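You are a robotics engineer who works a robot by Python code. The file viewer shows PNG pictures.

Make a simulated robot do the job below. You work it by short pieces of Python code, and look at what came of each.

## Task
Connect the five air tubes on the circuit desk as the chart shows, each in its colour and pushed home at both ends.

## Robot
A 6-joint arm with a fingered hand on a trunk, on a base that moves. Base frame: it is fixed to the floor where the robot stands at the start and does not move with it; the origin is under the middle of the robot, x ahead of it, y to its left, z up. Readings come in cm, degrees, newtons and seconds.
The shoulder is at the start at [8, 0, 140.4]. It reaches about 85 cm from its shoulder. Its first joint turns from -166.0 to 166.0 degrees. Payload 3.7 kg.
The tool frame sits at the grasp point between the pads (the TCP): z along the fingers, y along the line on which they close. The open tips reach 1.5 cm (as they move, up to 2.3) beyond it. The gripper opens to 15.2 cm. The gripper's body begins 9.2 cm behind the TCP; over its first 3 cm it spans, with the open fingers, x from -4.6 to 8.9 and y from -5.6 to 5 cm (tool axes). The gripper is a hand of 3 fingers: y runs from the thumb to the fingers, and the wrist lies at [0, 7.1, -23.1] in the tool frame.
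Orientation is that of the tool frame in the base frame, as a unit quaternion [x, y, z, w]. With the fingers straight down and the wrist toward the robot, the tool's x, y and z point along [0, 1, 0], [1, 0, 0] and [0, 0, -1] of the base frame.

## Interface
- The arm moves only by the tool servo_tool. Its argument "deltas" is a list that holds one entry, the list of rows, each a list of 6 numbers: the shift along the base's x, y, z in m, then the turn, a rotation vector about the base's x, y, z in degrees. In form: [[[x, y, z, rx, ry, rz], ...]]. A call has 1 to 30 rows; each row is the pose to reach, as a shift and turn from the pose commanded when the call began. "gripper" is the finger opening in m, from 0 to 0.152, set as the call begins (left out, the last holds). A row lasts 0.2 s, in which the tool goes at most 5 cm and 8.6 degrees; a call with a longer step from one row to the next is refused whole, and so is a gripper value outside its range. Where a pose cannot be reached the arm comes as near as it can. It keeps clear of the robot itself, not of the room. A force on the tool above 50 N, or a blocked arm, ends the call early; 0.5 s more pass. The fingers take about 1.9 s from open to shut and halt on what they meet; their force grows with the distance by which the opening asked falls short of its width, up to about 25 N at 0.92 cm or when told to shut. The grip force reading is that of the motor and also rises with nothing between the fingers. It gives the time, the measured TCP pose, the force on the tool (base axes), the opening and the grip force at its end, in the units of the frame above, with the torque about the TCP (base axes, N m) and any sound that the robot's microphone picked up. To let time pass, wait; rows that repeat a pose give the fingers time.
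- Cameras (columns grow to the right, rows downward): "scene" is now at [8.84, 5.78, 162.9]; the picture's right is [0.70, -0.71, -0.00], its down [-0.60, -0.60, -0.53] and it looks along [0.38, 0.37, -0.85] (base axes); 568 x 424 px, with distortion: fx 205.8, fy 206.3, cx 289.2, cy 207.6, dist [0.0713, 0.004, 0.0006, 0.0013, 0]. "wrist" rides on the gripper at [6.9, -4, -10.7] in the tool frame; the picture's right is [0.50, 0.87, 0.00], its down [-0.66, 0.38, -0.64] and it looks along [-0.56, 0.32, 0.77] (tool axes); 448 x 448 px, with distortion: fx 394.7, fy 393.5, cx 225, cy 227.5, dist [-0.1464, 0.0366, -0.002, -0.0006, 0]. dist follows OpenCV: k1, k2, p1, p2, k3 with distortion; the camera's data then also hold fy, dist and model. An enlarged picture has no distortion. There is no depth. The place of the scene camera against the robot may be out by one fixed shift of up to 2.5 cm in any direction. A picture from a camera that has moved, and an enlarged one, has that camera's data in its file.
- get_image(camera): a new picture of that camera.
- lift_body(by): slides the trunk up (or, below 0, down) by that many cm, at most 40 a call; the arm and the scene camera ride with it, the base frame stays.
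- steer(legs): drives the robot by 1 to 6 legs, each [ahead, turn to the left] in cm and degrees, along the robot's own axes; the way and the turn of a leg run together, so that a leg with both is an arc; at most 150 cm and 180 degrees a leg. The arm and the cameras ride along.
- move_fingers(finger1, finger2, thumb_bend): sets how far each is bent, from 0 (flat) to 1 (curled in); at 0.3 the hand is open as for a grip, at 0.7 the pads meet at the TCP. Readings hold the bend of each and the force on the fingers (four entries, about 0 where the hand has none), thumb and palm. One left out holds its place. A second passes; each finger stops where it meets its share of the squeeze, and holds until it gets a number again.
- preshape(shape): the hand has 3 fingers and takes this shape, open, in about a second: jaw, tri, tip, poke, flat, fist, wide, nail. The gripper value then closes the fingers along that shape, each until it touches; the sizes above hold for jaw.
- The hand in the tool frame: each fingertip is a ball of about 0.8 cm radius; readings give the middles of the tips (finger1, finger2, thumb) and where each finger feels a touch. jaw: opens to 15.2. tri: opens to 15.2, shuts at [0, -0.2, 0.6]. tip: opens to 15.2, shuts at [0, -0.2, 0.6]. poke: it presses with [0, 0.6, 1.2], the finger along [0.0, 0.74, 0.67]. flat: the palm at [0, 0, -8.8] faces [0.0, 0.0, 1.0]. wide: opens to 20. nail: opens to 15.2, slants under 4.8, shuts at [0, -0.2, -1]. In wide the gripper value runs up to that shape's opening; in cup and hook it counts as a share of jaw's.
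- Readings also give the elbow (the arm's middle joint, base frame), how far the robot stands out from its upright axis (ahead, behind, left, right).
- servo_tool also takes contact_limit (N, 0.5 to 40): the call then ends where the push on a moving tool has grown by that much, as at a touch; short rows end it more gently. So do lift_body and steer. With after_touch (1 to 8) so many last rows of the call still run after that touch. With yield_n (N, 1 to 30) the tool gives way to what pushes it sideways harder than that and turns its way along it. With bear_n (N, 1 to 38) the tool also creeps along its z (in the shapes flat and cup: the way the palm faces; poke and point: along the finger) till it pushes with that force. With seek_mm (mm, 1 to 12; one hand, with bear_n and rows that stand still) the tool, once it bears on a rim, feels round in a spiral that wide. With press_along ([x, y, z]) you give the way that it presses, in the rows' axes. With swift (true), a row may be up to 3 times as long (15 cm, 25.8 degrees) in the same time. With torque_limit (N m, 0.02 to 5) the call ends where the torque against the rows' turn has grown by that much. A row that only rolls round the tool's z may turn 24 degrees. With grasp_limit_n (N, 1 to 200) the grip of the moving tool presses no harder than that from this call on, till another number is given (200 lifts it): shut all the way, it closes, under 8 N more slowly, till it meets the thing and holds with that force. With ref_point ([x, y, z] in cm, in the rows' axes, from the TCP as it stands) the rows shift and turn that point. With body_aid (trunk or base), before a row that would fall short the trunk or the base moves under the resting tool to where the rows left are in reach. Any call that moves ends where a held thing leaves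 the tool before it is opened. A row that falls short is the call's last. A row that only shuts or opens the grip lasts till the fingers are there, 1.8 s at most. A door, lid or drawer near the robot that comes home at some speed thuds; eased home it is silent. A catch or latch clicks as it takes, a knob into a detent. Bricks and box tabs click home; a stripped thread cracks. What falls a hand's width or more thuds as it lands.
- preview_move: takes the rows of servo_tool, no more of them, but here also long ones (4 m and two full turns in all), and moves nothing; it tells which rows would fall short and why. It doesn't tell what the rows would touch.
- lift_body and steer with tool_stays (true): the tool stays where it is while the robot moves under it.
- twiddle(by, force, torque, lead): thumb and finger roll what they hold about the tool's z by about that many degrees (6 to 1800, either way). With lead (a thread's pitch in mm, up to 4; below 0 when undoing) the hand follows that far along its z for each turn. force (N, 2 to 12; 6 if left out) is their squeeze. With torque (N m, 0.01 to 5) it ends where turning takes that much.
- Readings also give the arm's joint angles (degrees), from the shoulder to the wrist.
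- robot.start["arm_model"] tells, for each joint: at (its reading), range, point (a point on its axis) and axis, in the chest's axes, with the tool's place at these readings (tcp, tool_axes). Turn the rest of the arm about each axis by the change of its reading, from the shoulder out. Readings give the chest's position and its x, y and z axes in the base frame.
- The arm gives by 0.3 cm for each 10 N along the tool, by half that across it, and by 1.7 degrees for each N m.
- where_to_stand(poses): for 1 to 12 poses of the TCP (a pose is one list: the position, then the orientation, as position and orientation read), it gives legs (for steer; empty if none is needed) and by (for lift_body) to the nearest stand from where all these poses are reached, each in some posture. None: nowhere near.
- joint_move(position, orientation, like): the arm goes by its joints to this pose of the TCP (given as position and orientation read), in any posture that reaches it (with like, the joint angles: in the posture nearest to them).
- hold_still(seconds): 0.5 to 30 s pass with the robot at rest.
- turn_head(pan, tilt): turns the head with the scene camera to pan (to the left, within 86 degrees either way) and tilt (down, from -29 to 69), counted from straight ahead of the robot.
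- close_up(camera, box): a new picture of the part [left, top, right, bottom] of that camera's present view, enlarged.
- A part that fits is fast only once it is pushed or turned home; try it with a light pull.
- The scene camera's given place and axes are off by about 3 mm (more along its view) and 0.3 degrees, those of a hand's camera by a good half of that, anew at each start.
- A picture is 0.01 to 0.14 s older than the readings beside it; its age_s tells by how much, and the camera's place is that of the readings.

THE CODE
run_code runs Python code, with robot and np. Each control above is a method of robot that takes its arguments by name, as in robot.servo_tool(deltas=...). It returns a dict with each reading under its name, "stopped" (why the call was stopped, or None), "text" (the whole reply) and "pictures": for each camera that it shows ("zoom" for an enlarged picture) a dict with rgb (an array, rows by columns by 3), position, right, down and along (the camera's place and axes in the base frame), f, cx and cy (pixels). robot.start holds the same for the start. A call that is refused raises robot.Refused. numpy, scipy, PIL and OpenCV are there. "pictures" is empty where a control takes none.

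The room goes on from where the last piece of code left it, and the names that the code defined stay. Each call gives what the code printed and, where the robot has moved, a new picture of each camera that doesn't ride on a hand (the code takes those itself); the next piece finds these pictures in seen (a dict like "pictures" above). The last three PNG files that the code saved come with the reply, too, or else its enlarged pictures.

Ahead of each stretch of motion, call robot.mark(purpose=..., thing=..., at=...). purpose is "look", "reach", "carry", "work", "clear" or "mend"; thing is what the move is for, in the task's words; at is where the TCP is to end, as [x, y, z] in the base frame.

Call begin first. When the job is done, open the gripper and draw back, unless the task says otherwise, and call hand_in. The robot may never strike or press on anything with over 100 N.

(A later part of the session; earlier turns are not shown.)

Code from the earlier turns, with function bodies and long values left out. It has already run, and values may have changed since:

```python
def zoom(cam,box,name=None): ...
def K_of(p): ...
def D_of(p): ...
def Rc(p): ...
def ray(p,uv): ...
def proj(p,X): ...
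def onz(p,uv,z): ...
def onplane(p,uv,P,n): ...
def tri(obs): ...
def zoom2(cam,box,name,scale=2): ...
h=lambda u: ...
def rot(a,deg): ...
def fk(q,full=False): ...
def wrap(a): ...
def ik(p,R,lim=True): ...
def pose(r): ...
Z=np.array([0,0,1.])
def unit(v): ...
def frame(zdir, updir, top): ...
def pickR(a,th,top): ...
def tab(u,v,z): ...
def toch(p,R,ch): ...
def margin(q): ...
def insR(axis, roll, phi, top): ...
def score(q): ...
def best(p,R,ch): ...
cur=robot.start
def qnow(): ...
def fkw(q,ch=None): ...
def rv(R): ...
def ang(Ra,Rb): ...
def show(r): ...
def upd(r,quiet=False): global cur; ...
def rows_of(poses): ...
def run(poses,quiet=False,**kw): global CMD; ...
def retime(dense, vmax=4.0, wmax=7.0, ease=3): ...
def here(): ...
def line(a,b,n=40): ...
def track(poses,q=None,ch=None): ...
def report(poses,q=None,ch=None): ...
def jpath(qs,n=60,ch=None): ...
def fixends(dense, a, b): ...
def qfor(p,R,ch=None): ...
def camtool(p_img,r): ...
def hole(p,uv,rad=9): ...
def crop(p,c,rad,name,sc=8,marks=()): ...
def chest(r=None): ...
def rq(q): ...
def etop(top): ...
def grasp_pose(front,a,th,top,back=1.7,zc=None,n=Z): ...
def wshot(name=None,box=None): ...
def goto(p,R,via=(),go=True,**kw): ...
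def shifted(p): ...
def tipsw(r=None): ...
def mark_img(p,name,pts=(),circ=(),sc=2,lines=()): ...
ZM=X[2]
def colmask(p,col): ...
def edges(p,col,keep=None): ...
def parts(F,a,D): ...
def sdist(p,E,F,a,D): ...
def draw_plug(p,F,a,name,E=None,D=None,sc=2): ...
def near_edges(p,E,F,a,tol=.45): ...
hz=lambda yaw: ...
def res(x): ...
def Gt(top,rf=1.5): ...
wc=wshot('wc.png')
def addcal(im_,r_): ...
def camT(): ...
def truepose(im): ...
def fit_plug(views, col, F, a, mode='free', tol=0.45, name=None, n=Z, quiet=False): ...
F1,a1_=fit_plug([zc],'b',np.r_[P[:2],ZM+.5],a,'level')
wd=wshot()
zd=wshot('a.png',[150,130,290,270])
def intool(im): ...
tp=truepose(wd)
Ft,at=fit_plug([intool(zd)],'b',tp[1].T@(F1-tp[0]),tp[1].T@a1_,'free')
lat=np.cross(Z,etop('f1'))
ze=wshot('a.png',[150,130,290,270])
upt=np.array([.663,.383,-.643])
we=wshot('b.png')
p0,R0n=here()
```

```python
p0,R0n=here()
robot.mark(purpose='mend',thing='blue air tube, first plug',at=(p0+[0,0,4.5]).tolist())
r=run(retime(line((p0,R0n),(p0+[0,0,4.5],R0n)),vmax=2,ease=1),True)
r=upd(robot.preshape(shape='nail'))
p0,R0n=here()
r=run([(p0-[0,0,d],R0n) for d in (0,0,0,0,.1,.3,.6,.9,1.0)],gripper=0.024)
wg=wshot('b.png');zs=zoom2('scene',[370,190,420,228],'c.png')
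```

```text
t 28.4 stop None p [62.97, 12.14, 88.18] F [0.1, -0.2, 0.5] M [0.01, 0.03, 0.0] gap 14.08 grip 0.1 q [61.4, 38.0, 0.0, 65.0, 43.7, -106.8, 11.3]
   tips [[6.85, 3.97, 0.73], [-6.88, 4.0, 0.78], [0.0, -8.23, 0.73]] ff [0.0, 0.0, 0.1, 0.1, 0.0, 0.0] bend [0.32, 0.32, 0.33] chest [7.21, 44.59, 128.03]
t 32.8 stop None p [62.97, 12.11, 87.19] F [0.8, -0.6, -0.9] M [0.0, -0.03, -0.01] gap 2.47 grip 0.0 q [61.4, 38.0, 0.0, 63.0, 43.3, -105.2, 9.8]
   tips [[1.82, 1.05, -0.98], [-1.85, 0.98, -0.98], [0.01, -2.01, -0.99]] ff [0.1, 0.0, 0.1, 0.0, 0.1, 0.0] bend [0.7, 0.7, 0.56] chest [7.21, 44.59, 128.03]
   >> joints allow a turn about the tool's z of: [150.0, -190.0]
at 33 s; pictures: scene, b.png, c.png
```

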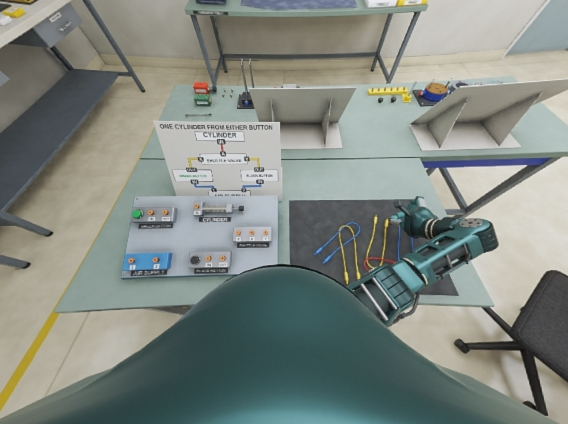

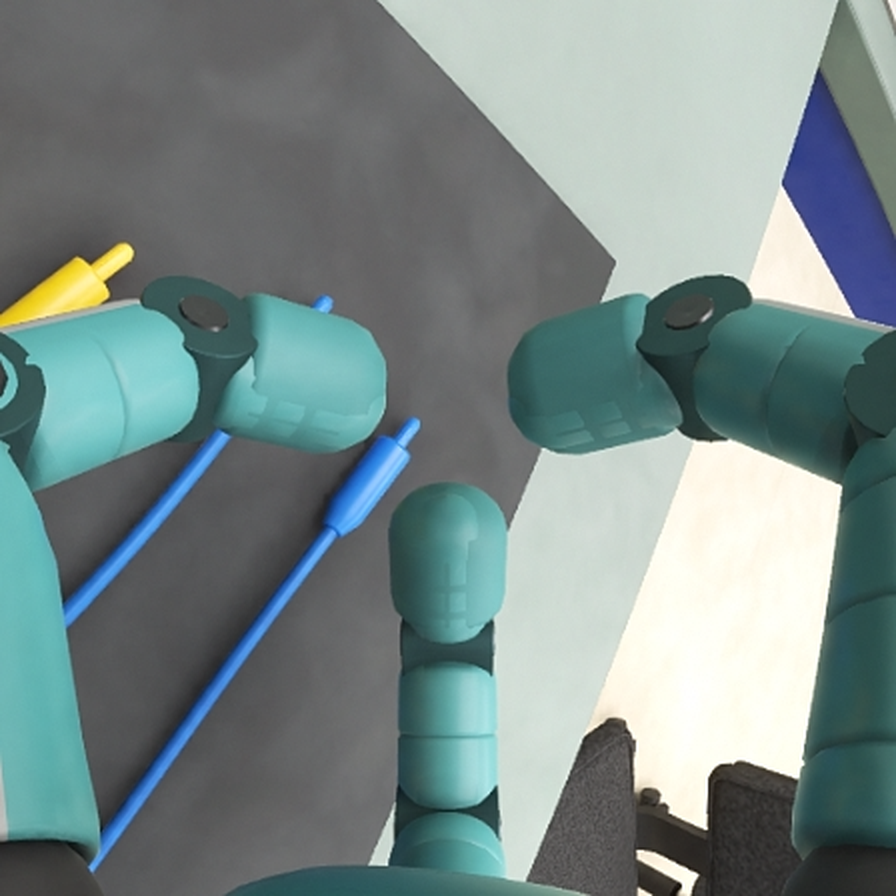

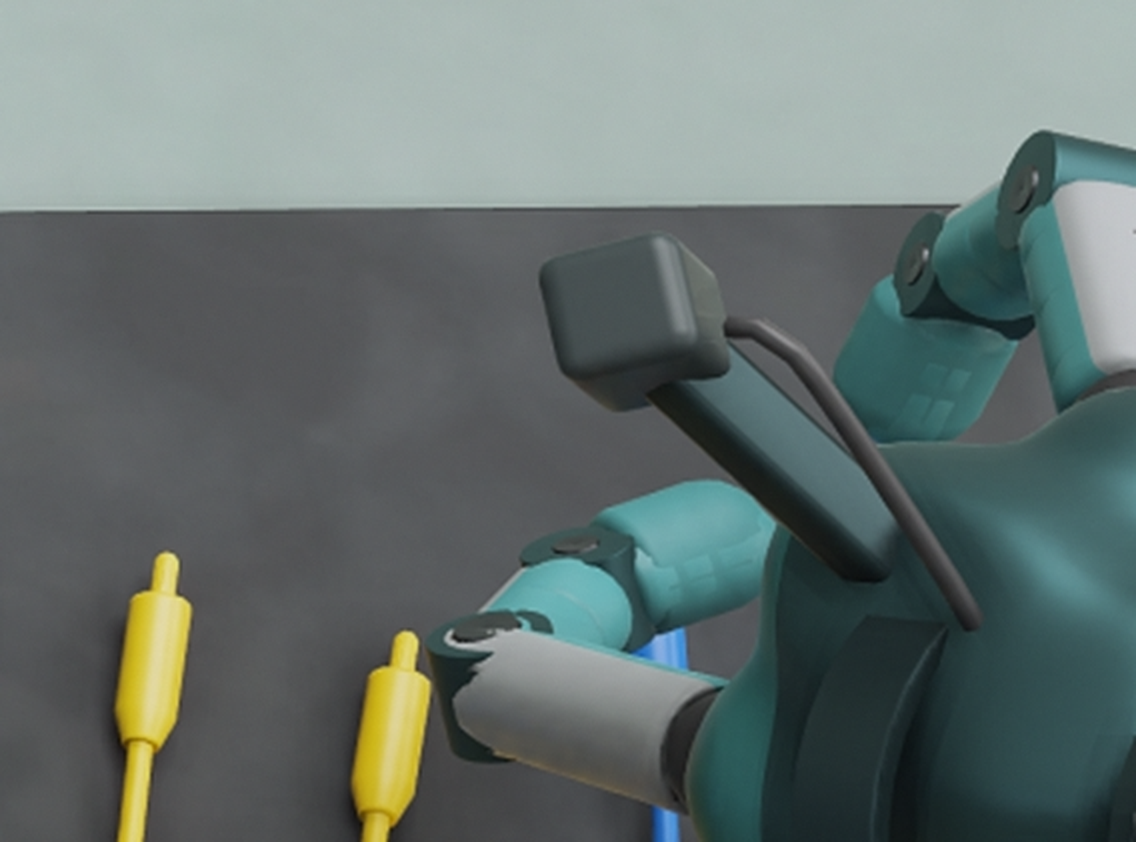

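```python
def pins(im,L):
    wt=intool(im)
    for nm,az,sg,pts in L:
        er=np.array([np.cos(np.radians(az)),np.sin(np.radians(az)),0]);et=np.cross(Z,er)*sg
        for u in pts:
            X=onplane(wt,h(u),et*1.1,et);print(nm,'r %.2f z %.2f'%(X@er,X[2]))
pins(wg,(('th',-90,1,[(203,313),(-20,385)]),('f1',30,-1,[(688,311),(915,385)])))
pins(wc,(('th',-90,1,[(278,335),(53,388)]),('f1',30,-1,[(640,304),(815,394)])))
pins(we,(('th',-90,1,[(340,364),(128,409)]),('f1',30,-1,[(558,345),(727,423)])))
zg=wshot('a.png',[175,225,275,325])
mark_img(intool(wg),'b.png',circ=[(np.array(t),.8) for t in cur['fingertips']])
mark_img(intool(wc),'c.png',circ=[(np.array(t),.8) for t in [[1.63, 1.0, 0.59], [-1.65, 1.06, 0.6], [0.01, -2.0, 0.58]]],pts=[np.array([-0.48, -2.16, 1.63])])
```

```text
th r 4.26 z -2.06
th r 5.87 z -4.76
f1 r 4.12 z -1.89
f1 r 5.79 z -4.71
th r 3.28 z -1.80
th r 5.27 z -4.40
f1 r 3.58 z -1.25
f1 r 4.93 z -4.27
th r 2.37 z -1.82
th r 4.52 z -4.26
f1 r 2.34 z -1.31
f1 r 4.00 z -4.16
at 33 s; pictures: a.png, b.png, c.png
```

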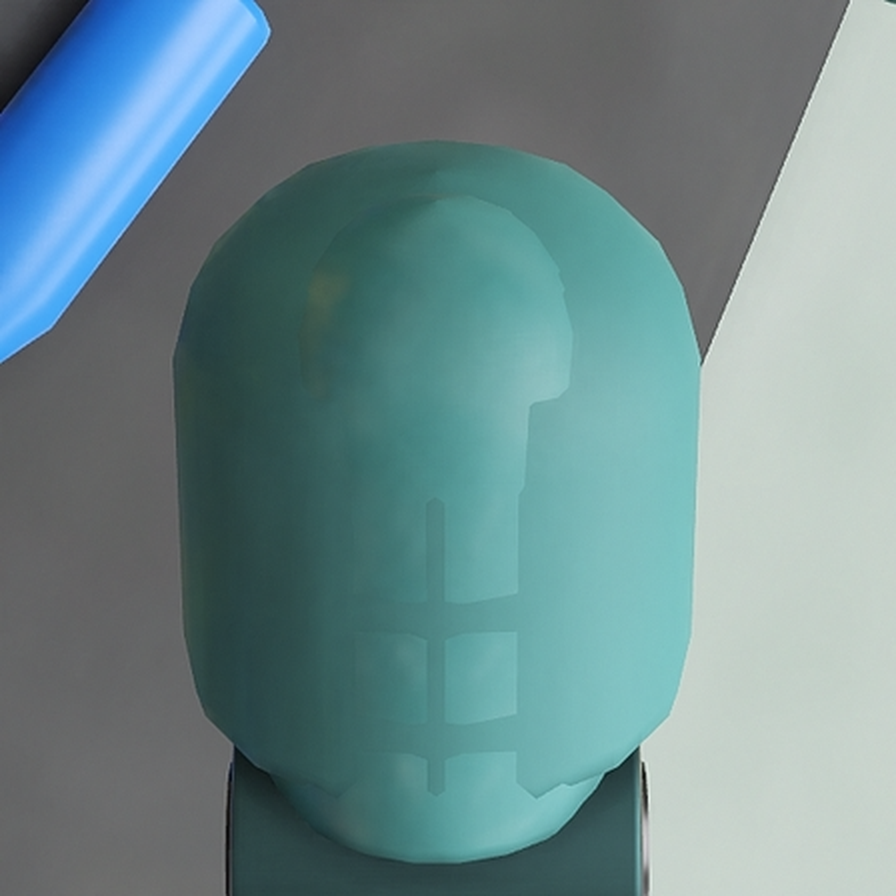

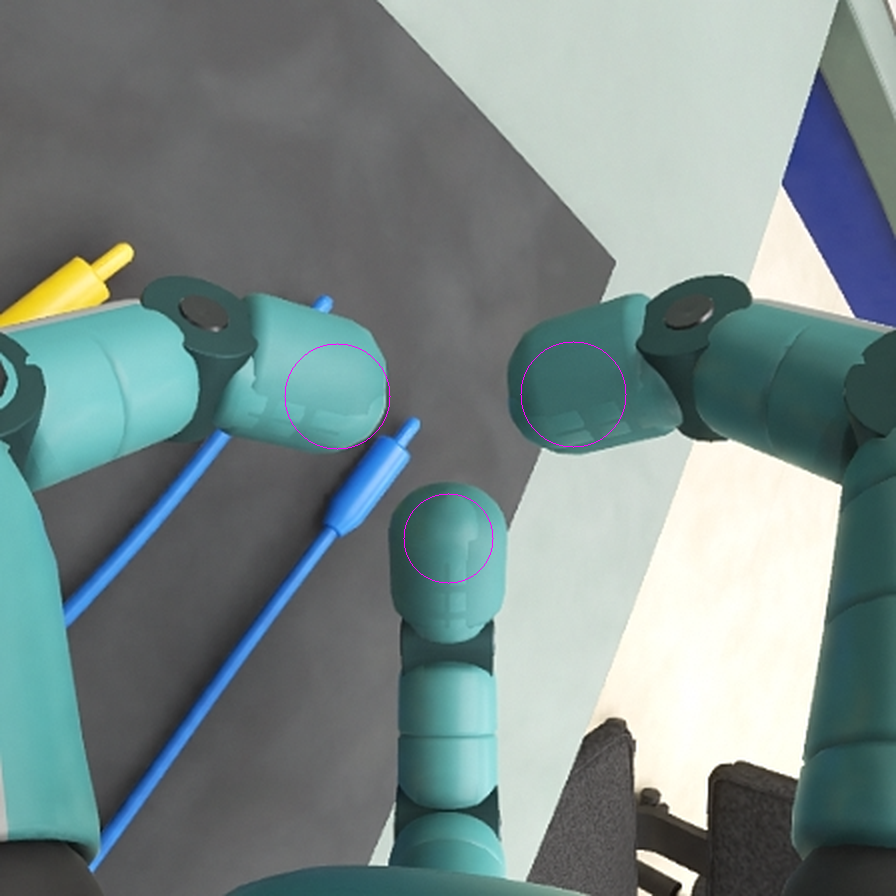

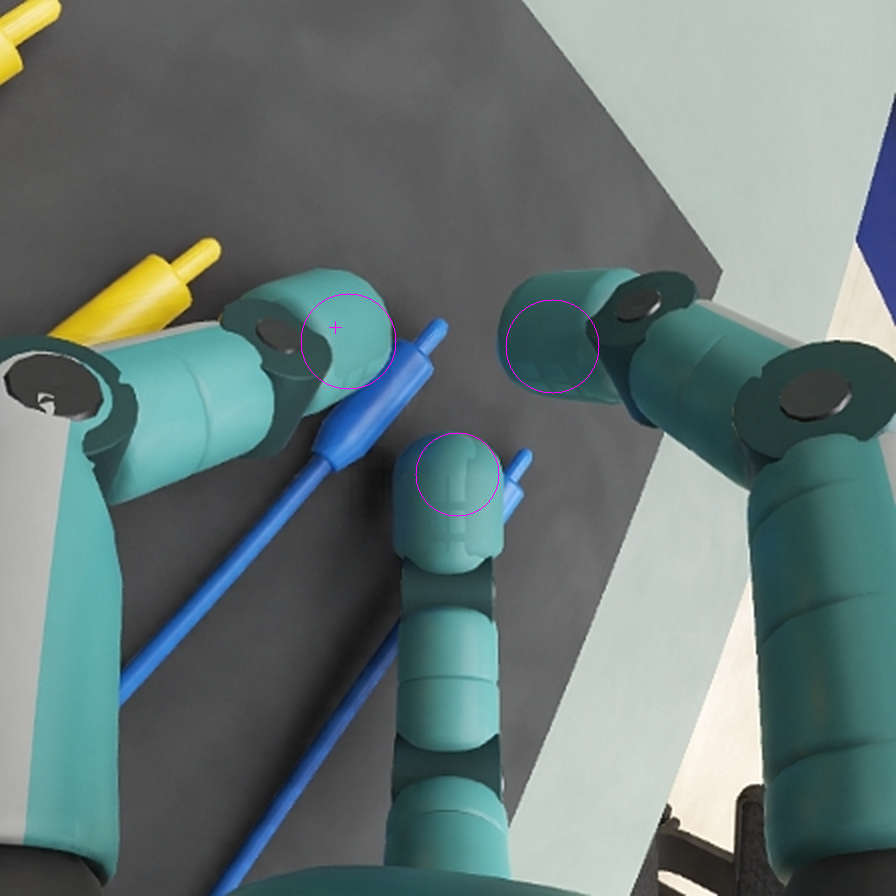

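```python
def Gn(top,rf=1.3): return -0.5*rf*etop(top)+np.array([0,0,-1.0])
def grasp_nail(front,a,th,top='f1',back=1.8,hc=0.8,n=Z):
    t=np.radians(th);a=unit(a);up=unit(n-np.dot(n,a)*a);R=frame(-up*np.cos(t)+a*np.sin(t),up,top)
    G=np.array(front)-back*a+hc*up
    return G-R@Gn(top),R
zg2=wshot(None,[145,190,235,280])
Fb,ab=fit_plug([zg2],'b',[64.36,8.01,ZM+.5],hz(-.076),'level',name='a.png')
print(truepose(wg)[0],cur['position'])
for th in (30,35,40,45):
    gp,gR=grasp_nail(Fb,ab,th);print(th,gp,[rq(q) for q in ik(*toch(gp,gR,chest()))],[rq(q) for q in ik(*toch(*grasp_nail(F1,a1_,th),chest()))])
```

```text
fit level [64.226  8.21  80.626] [ 0.997 -0.073  0.   ] n 689 med 0.26
[62.945 12.219 87.159] [62.97, 12.11, 87.19]
30 [63.491  8.264 80.885] [] []
35 [63.534  8.261 80.98 ] [] [(57, 52, 29, 33, -95, 8)]
40 [63.568  8.258 81.078] [] [(58, 47, 38, 36, -96, 6)]
45 [63.594  8.256 81.179] [] [(59, 43, 43, 39, -95, 4)]
at 33 s; pictures: a.png
```

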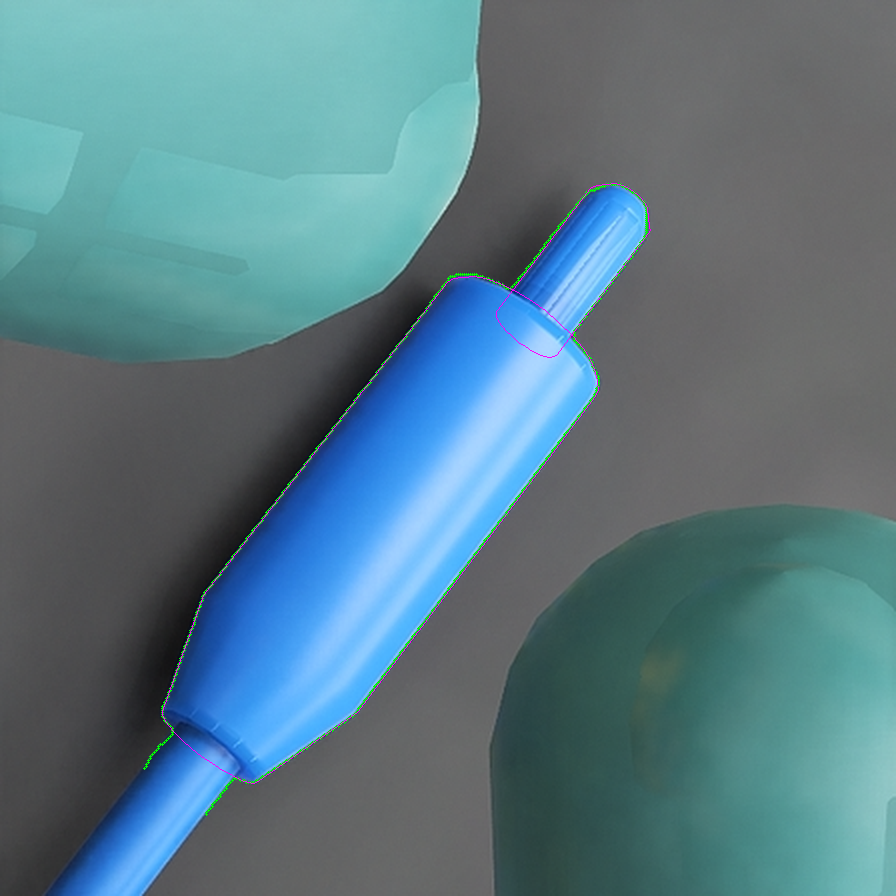

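```python
gp,gR=grasp_nail(Fb,ab,40)
c,hd=chest();print([rq(q) for q in ik(*toch(gp,gR,(c-[0,0,7],hd)))])
robot.mark(purpose='reach',thing='blue air tube, first plug',at=gp.tolist())
pre=gp+[0,0,1.6+7]
path=retime(line(here(),(pre,gR)),vmax=2,wmax=4,ease=2);report(path)
r=run(path,True)
r=upd(robot.lift_body(by=-7));CMD=None
wh=wshot('b.png');zh=wshot('a.png',[150,130,290,270])
```

```text
[(61, 55, 36, 35, -104, 6)]
5 rows; qmin [  61.   39.   40.   36. -108.    9.] qmax [  61.   54.   61.   43. -106.   10.] end [  61.   54.   40.   36. -107.    9.] maxstep 7.6
t 35.7 stop None p [63.59, 8.24, 82.93] F [-0.1, -0.1, -0.4] M [0.03, 0.0, -0.02] gap 2.47 grip 0.0 q [61.1, 54.2, 0.0, 40.9, 36.3, -107.4, 9.5]
   tips [[1.82, 1.05, -0.98], [-1.85, 0.98, -0.98], [0.01, -2.01, -0.99]] ff [0.0, 0.0, 0.0, 0.1, 0.0, 0.1] bend [0.7, 0.7, 0.56] chest [7.22, 44.49, 121.07]
at 36 s; pictures: scene, b.png, a.png
```

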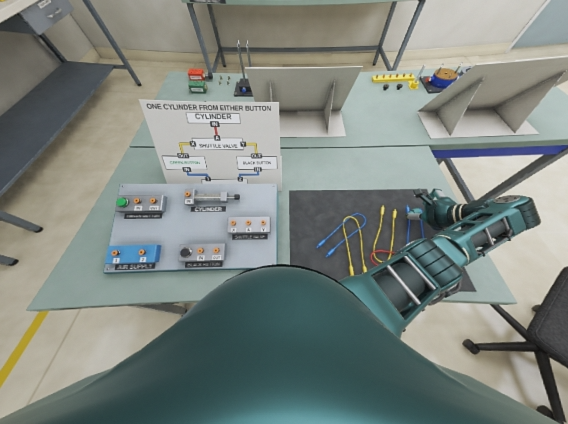

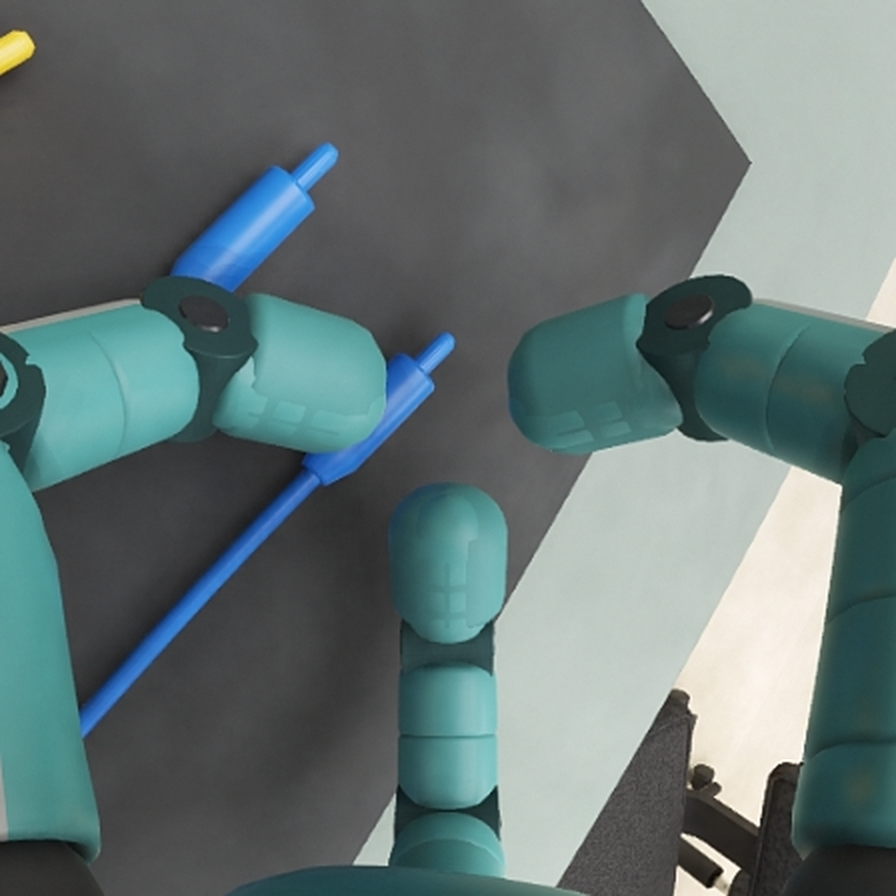

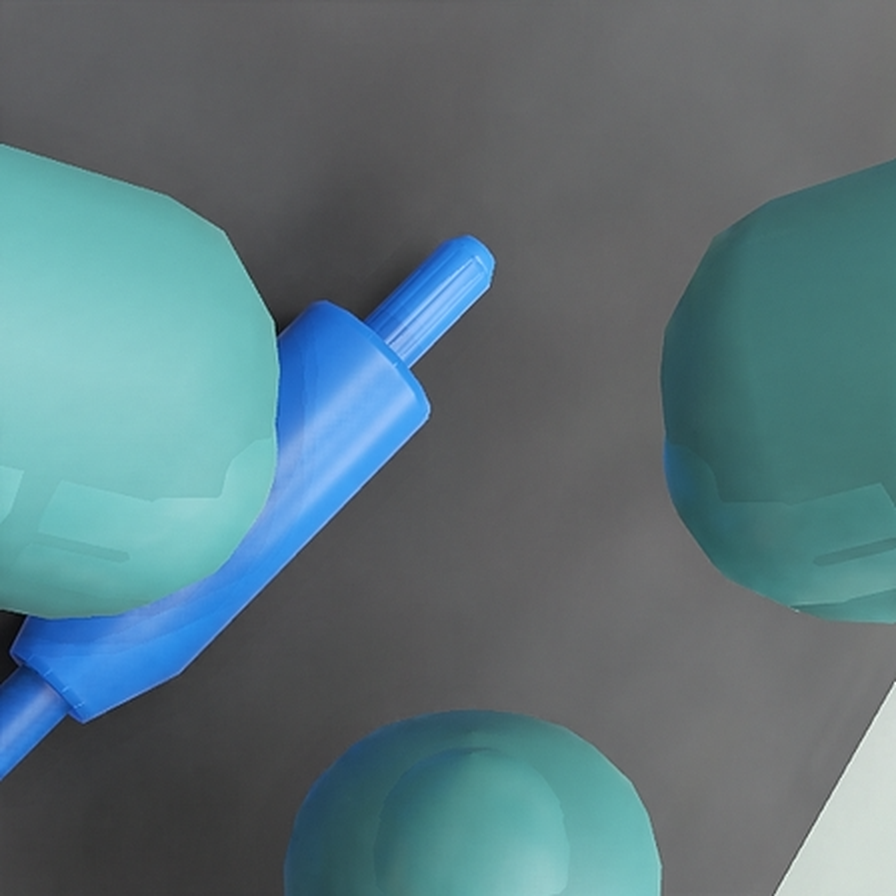

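```python
Fb,ab=fit_plug([zh],'b',Fb,ab,'level')
CMD=truepose(zh);p0=CMD[0]
gp,gR=grasp_nail(Fb,ab,40);print(gp-p0)
path=[(np.r_[gp[:2],p0[2]-.4],gR)]+[(gp+[0,0,d],gR) for d in (1.0,.8,.6,.45,.3,.15,0.,-.15,-.3)]
r=run(path,contact_limit=3.0)
zi=wshot('a.png',[150,130,290,270]);print(truepose(zi)[0]-gp)
def rel(im,F,a):
    tp=truepose(im);return tp[1].T@(F-tp[0]),tp[1].T@a
def grip_geom(Ft,at,top='f1'):
    lat=unit(np.cross(at,etop(top)));up=np.cross(lat,at)
    print('plug in tool',Ft,at,'phi %.1f'%np.degrees(np.arccos(at[2])),'lat %.2f yaw %.1f'%(Ft@np.cross(Z,etop(top)),np.degrees(at@np.cross(Z,etop(top)))))
    M=np.array([at,lat,up])
    for nm,t in zip(('f1','f2','th'),cur['fingertips']): print('  ',nm,'(fwd,lat,up)',M@(np.array(t)-Ft))
    for nm,t in zip(('f1','f2','th'),cur.get('touch',[])):
        if isinstance(t,(list,tuple)): print('   touch',nm,M@(np.array(t)-Ft))
Ft,at=fit_plug([intool(zi)],'b',*rel(zi,Fb,ab),'free',name='b.png');grip_geom(Ft,at);print(cur.get('touch'))
```

```text
fit level [64.094  8.121 80.692] [ 0.997 -0.073  0.   ] n 426 med 0.38
[-0.057 -0.114 -1.609]
t 37.5 stop stopped in row 7: the force on the tool changed by as much as was asked; the commanded pose now lies on the row's line, as far along as the tool got p [63.52, 8.22, 81.7] F [0.2, -0.2, 1.0] M [0.08, -0.01, -0.02] gap 2.39 grip 0.1 q [61.3, 54.3, 0.0, 38.0, 35.8, -105.1, 6.9]
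   tips [[1.82, 1.05, -0.98], [-1.85, 0.98, -0.98], [0.01, -2.01, -0.99]] ff [0.0, 0.0, 0.0, 0.0, 0.7, 0.0] bend [0.7, 0.7, 0.56] chest [7.22, 44.49, 121.07]
   >> touch: [-, -, [0.19, -4.25, -0.71]]
   >> joints allow a turn about the tool's z of: [150.0, -190.0]
   >> stopped in row 7: the force on the tool changed by as much as was asked; the commanded pose now lies on the row's line, as far along as the tool got
[0.088 0.044 0.445]
fit free [-0.138  0.01   1.18 ] [0.653 0.387 0.651] n 521 med 0.33
plug in tool [-0.138  0.01   1.18 ] [0.653 0.387 0.651] phi 49.4 lat 0.08 yaw 0.5
   f1 (fwd,lat,up) [ 0.276 -0.049  3.083]
   f2 (fwd,lat,up) [-2.148  1.726  0.973]
   th (fwd,lat,up) [-2.098 -1.793  1.093]
   touch th [-2.666 -3.827  0.274]
[None, None, [0.19, -4.25, -0.71]]
at 38 s; pictures: scene, a.png, b.png
```

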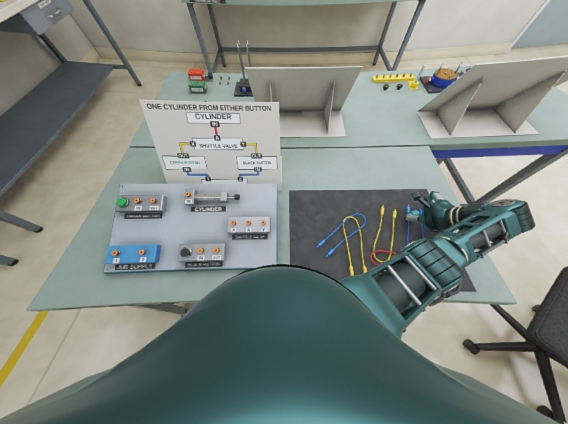

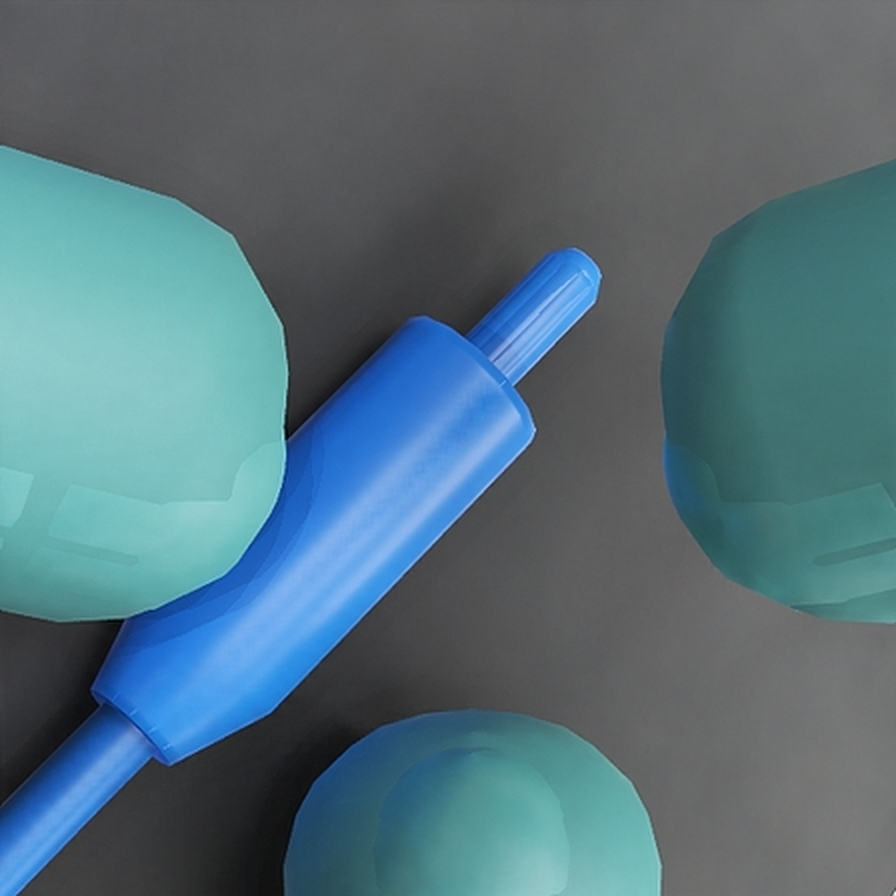

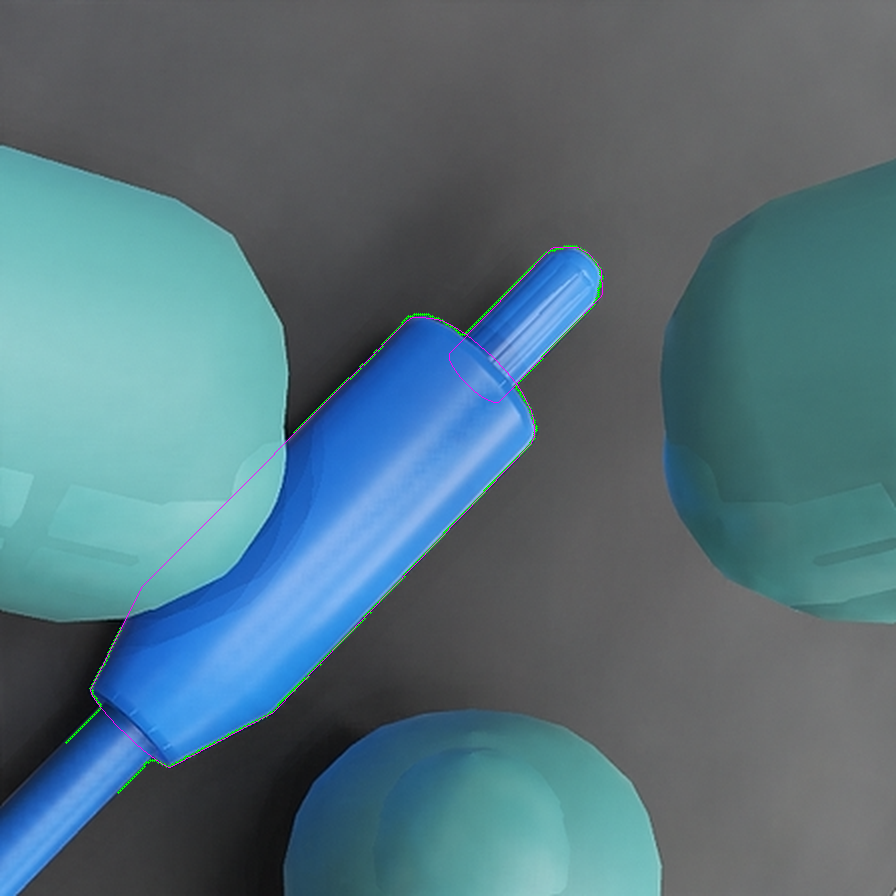

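```python
p0,R0n=here()
r=run([(p0-[0,0,d],R0n) for d in (.1,.2,.3,.4,.5,.6,.7)],contact_limit=5.0)
zi=wshot('a.png',[150,130,290,270]);wi=wshot('b.png')
Ft,at=fit_plug([intool(zi)],'b',Ft,at,'free');grip_geom(Ft,at)
```

```text
t 39.3 stop stopped in row 6: the force on the tool changed by as much as was asked; the commanded pose now lies on the row's line, as far along as the tool got p [63.43, 8.21, 81.53] F [1.0, -1.5, 2.5] M [0.13, 0.0, -0.01] gap 2.44 grip 0.1 q [61.4, 54.5, 0.0, 37.1, 36.0, -104.9, 6.6]
   tips [[1.82, 1.05, -0.98], [-1.85, 0.98, -0.98], [0.01, -2.01, -0.99]] ff [0.0, 0.1, 0.0, 0.0, 1.5, 0.0] bend [0.7, 0.7, 0.56] chest [7.2, 44.5, 121.06]
   >> touch: [-, -, [0.25, -4.24, -0.85]]
   >> joints allow a turn about the tool's z of: [150.0, -190.0]
   >> stopped in row 6: the force on the tool changed by as much as was asked; the commanded pose now lies on the row's line, as far along as the tool got
fit free [-0.048  0.074  1.096] [0.649 0.387 0.655] n 537 med 0.27
plug in tool [-0.048  0.074  1.096] [0.649 0.387 0.655] phi 49.1 lat 0.09 yaw 0.6
   f1 (fwd,lat,up) [ 0.231 -0.055  2.949]
   f2 (fwd,lat,up) [-2.179  1.719  0.823]
   th (fwd,lat,up) [-2.135 -1.799  0.949]
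   touch th [-2.751 -3.853  0.274]
at 39 s; pictures: scene, a.png, b.png
```

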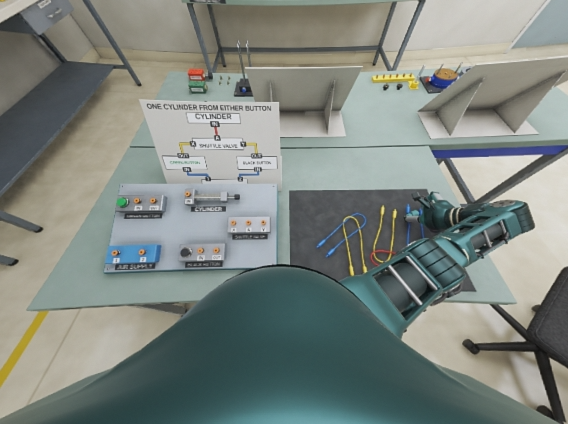

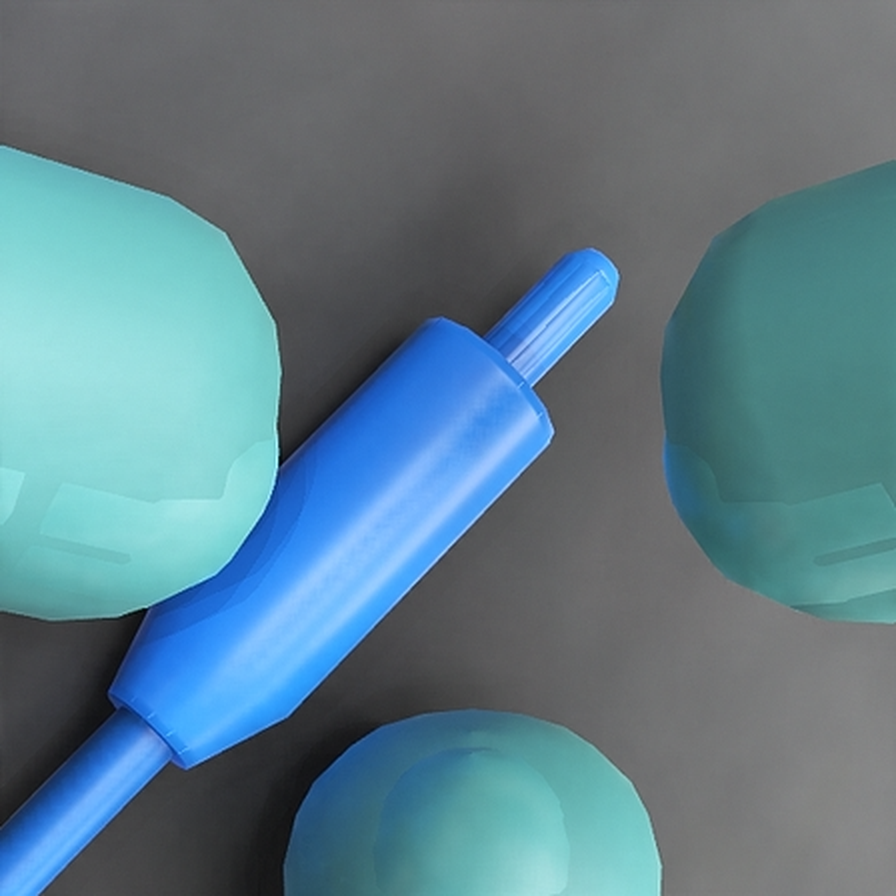

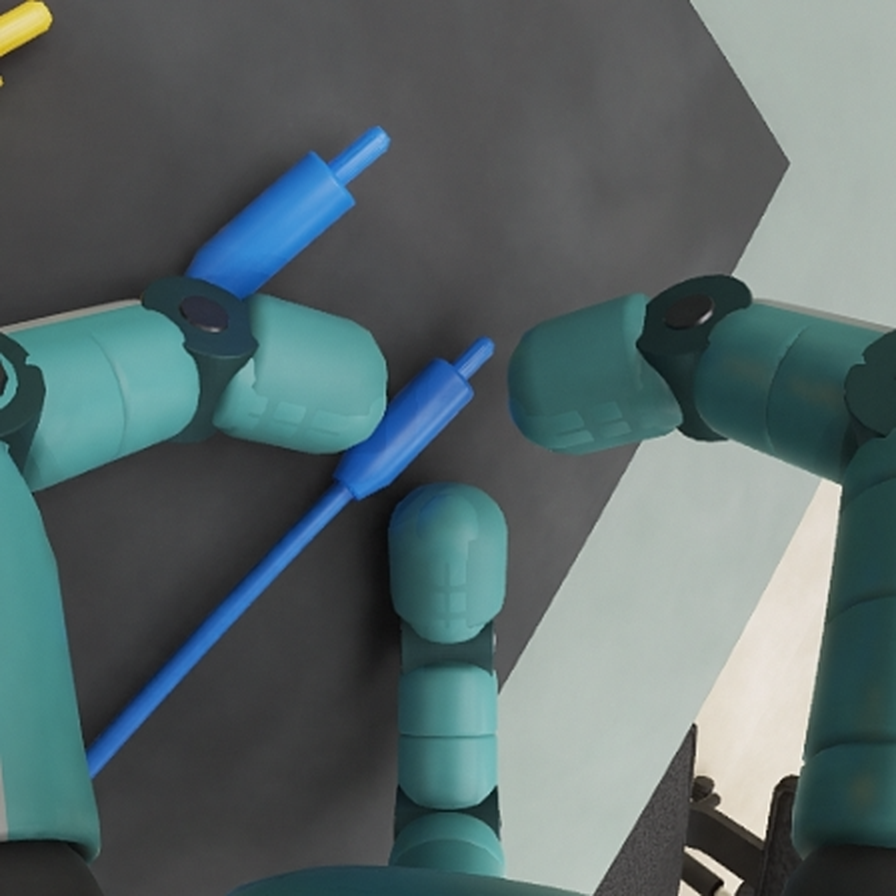

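```python
p0,R0n=here()
r=run([(p0-[0,0,d],R0n) for d in (.3,.45,.55,.6,.6,.6,.6,.6)],gripper=0.0,grasp_limit_n=5)
zj=wshot('a.png',[150,150,290,290]);wj=wshot('b.png')
grip_geom(Ft+0.45*np.array([.557,.321,-.766]),at)
```

```text
t 41.3 stop None p [63.39, 8.15, 81.26] F [-2.0, 0.9, 6.5] M [-0.06, 0.13, 0.02] gap 0.74 grip 5.0 q [61.3, 54.7, 0.0, 36.0, 35.4, -103.8, 5.9]
   tips [[0.12, 0.17, -1.24], [-1.24, 0.69, -1.1], [0.05, -1.41, -0.98]] ff [2.2, 7.8, 0.0, 0.1, 5.2, 0.0] bend [0.78, 0.73, 0.59] chest [7.14, 44.55, 121.2]
   >> mean force: [-2.06, 1.14, 7.48]
   >> touch: [[-0.31, -0.15, -0.7], [-0.94, -0.01, -0.47], [-0.5, -0.9, -0.26]]
   >> joints allow a turn about the tool's z of: [150.0, -190.0]
plug in tool [0.203 0.218 0.752] [0.649 0.387 0.655] phi 49.1 lat 0.09 yaw 0.6
   f1 (fwd,lat,up) [-1.377  0.032  1.442]
   f2 (fwd,lat,up) [-1.966  1.16   0.721]
   th (fwd,lat,up) [-1.863 -1.305  0.705]
   touch f1 [-1.426 -0.039  0.686]
   touch f2 [-1.63   0.394  0.196]
   touch th [-1.551 -0.601  0.007]
at 41 s; pictures: scene, a.png, b.png
```

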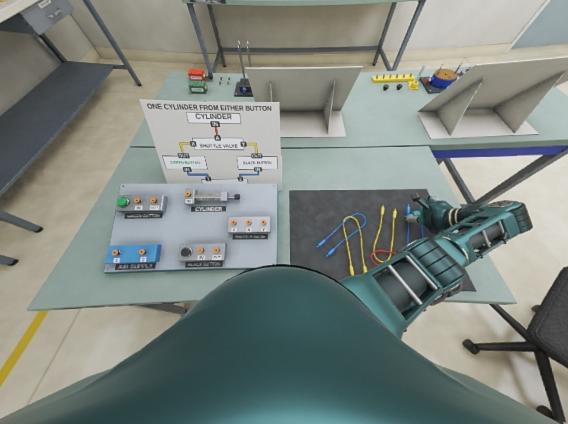

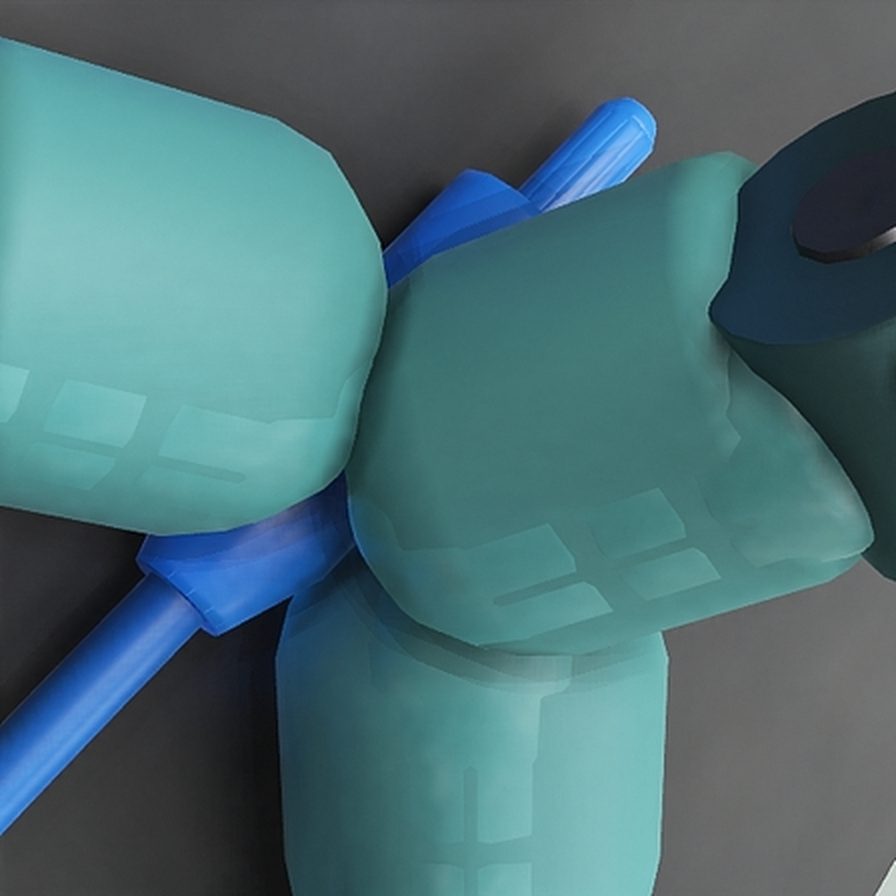

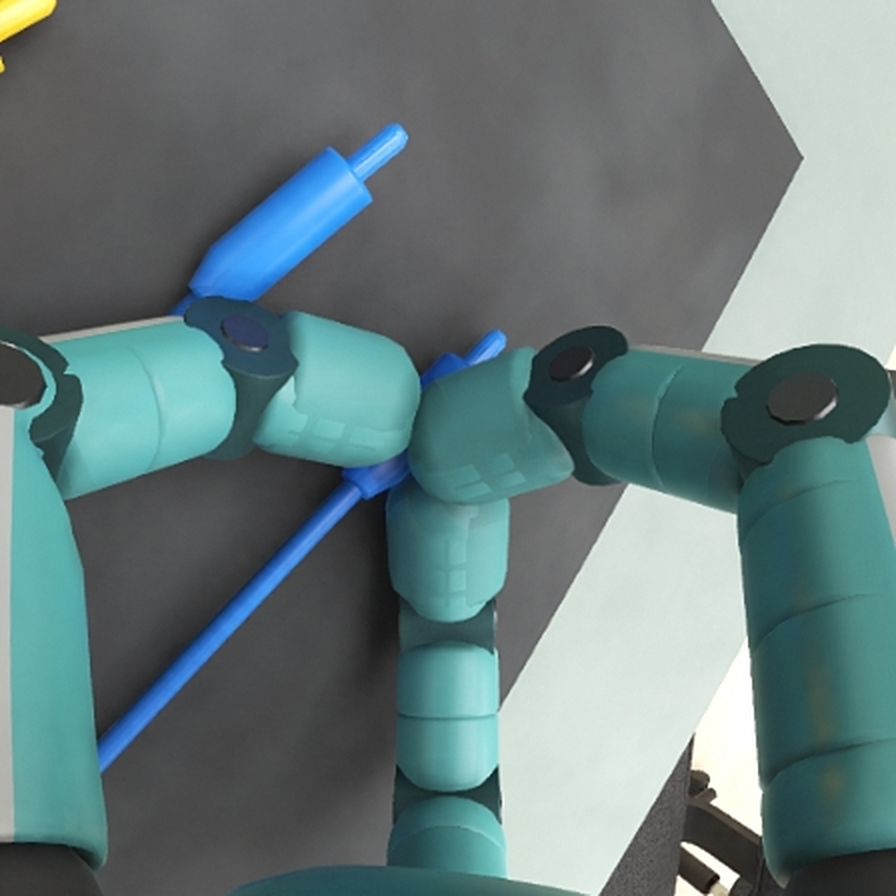

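```python
Ft,at=fit_plug([intool(zj)],'b',Ft+0.3*np.array([.557,.321,-.766]),at,'free',tol=.25,name='c.png');grip_geom(Ft,at)
p0,R0n=here()
robot.mark(purpose='carry',thing='blue air tube, first plug',at=(p0+[0,0,3.3]).tolist())
r=run([(p0+[0,0,d],R0n) for d in (.2,.5,1.0,1.7,2.5,3.0,3.3)])
zk=wshot('a.png',[150,150,290,290]);wk=wshot('b.png')
```

```text
fit free [0.247 0.13  0.935] [0.673 0.375 0.637] n 311 med 0.52
plug in tool [0.247 0.13  0.935] [0.673 0.375 0.637] phi 50.4 lat -0.01 yaw -0.7
   f1 (fwd,lat,up) [-1.456  0.057  1.62 ]
   f2 (fwd,lat,up) [-2.088  1.19   0.943]
   th (fwd,lat,up) [-1.93  -1.271  0.857]
   touch f1 [-1.522  0.005  0.863]
   touch f2 [-1.747  0.446  0.389]
   touch th [-1.65  -0.541  0.172]
t 43.0 stop None p [63.52, 8.07, 84.23] F [-0.6, 0.0, 0.2] M [-0.01, 0.0, -0.01] gap 0.61 grip 3.7 q [61.3, 54.0, 0.0, 44.1, 36.9, -109.8, 10.4]
   tips [[0.12, 0.17, -1.24], [-1.17, 0.65, -0.99], [0.05, -1.41, -0.98]] ff [1.9, 3.6, 0.0, 0.1, 3.6, 0.1] bend [0.78, 0.73, 0.59] chest [7.26, 44.61, 121.04]
   >> touch: [[-0.31, -0.09, -0.75], [-0.87, 0.03, -0.32], [-0.46, -0.91, -0.32]]
   >> joints allow a turn about the tool's z of: [150.0, -190.0]
at 43 s; pictures: scene, c.png, a.png, b.png
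```

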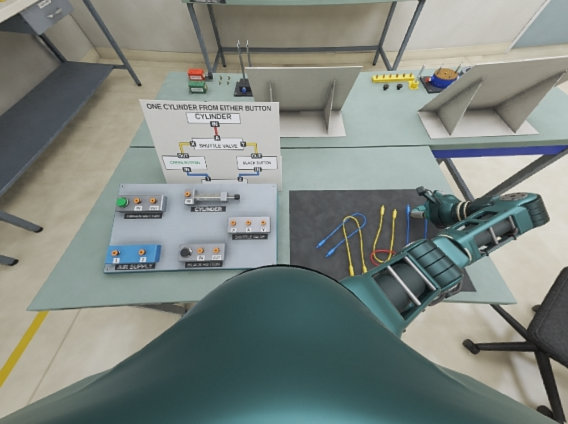

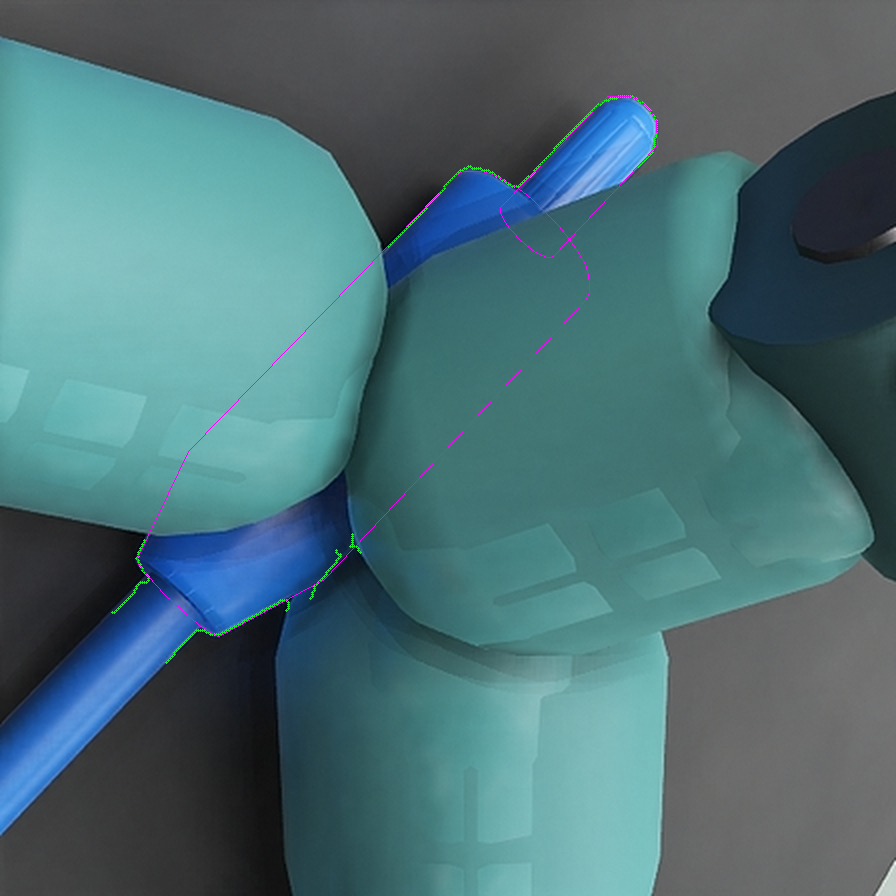

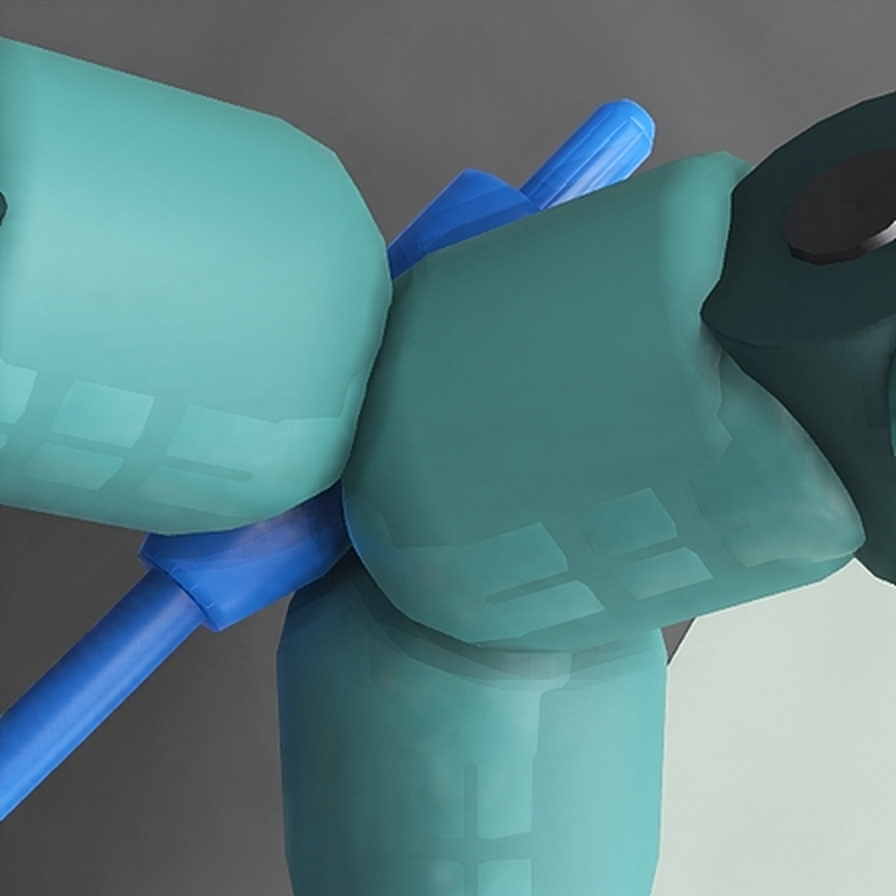

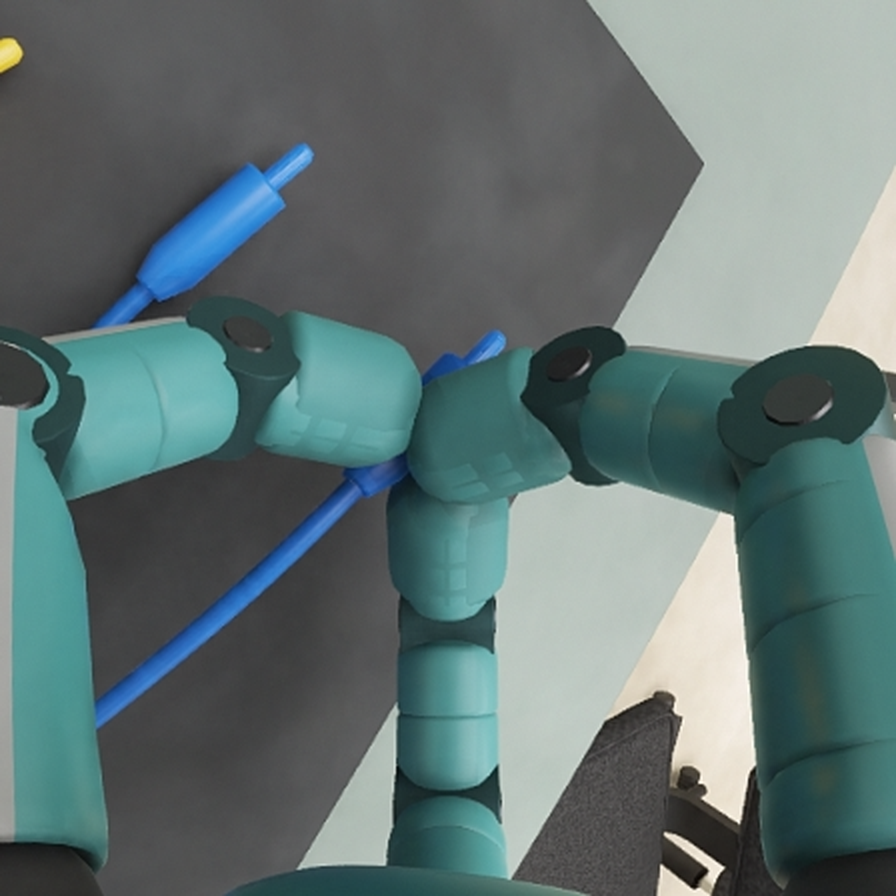

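```python
p0,R0n=here()
r=run([(p0+[0,0,d],R0n) for d in (.1,.2,.3,.4,.5)],gripper=0.0,grasp_limit_n=14)
zk=wshot('a.png',[150,150,290,290])
```

```text
t 44.1 stop stopped in row 4: the held thing left the tool; the commanded pose is now the measured one p [63.52, 8.19, 84.44] F [0.6, 0.6, 0.0] M [0.01, 0.02, -0.02] gap 0.0 grip 3.1 q [61.3, 54.0, 0.0, 44.5, 37.0, -110.1, 10.7]
   tips [[0.49, 0.3, -1.11], [-0.87, 0.53, -0.81], [-0.03, -1.07, -0.86]] ff [0.1, 0.0, 0.0, 0.0, 0.1, 0.0] bend [0.76, 0.73, 0.62] chest [7.26, 44.61, 121.04]
   >> joints allow a turn about the tool's z of: [150.0, -190.0]
   >> stopped in row 4: the held thing left the tool; the commanded pose is now the measured one
at 44 s; pictures: scene, a.png
```

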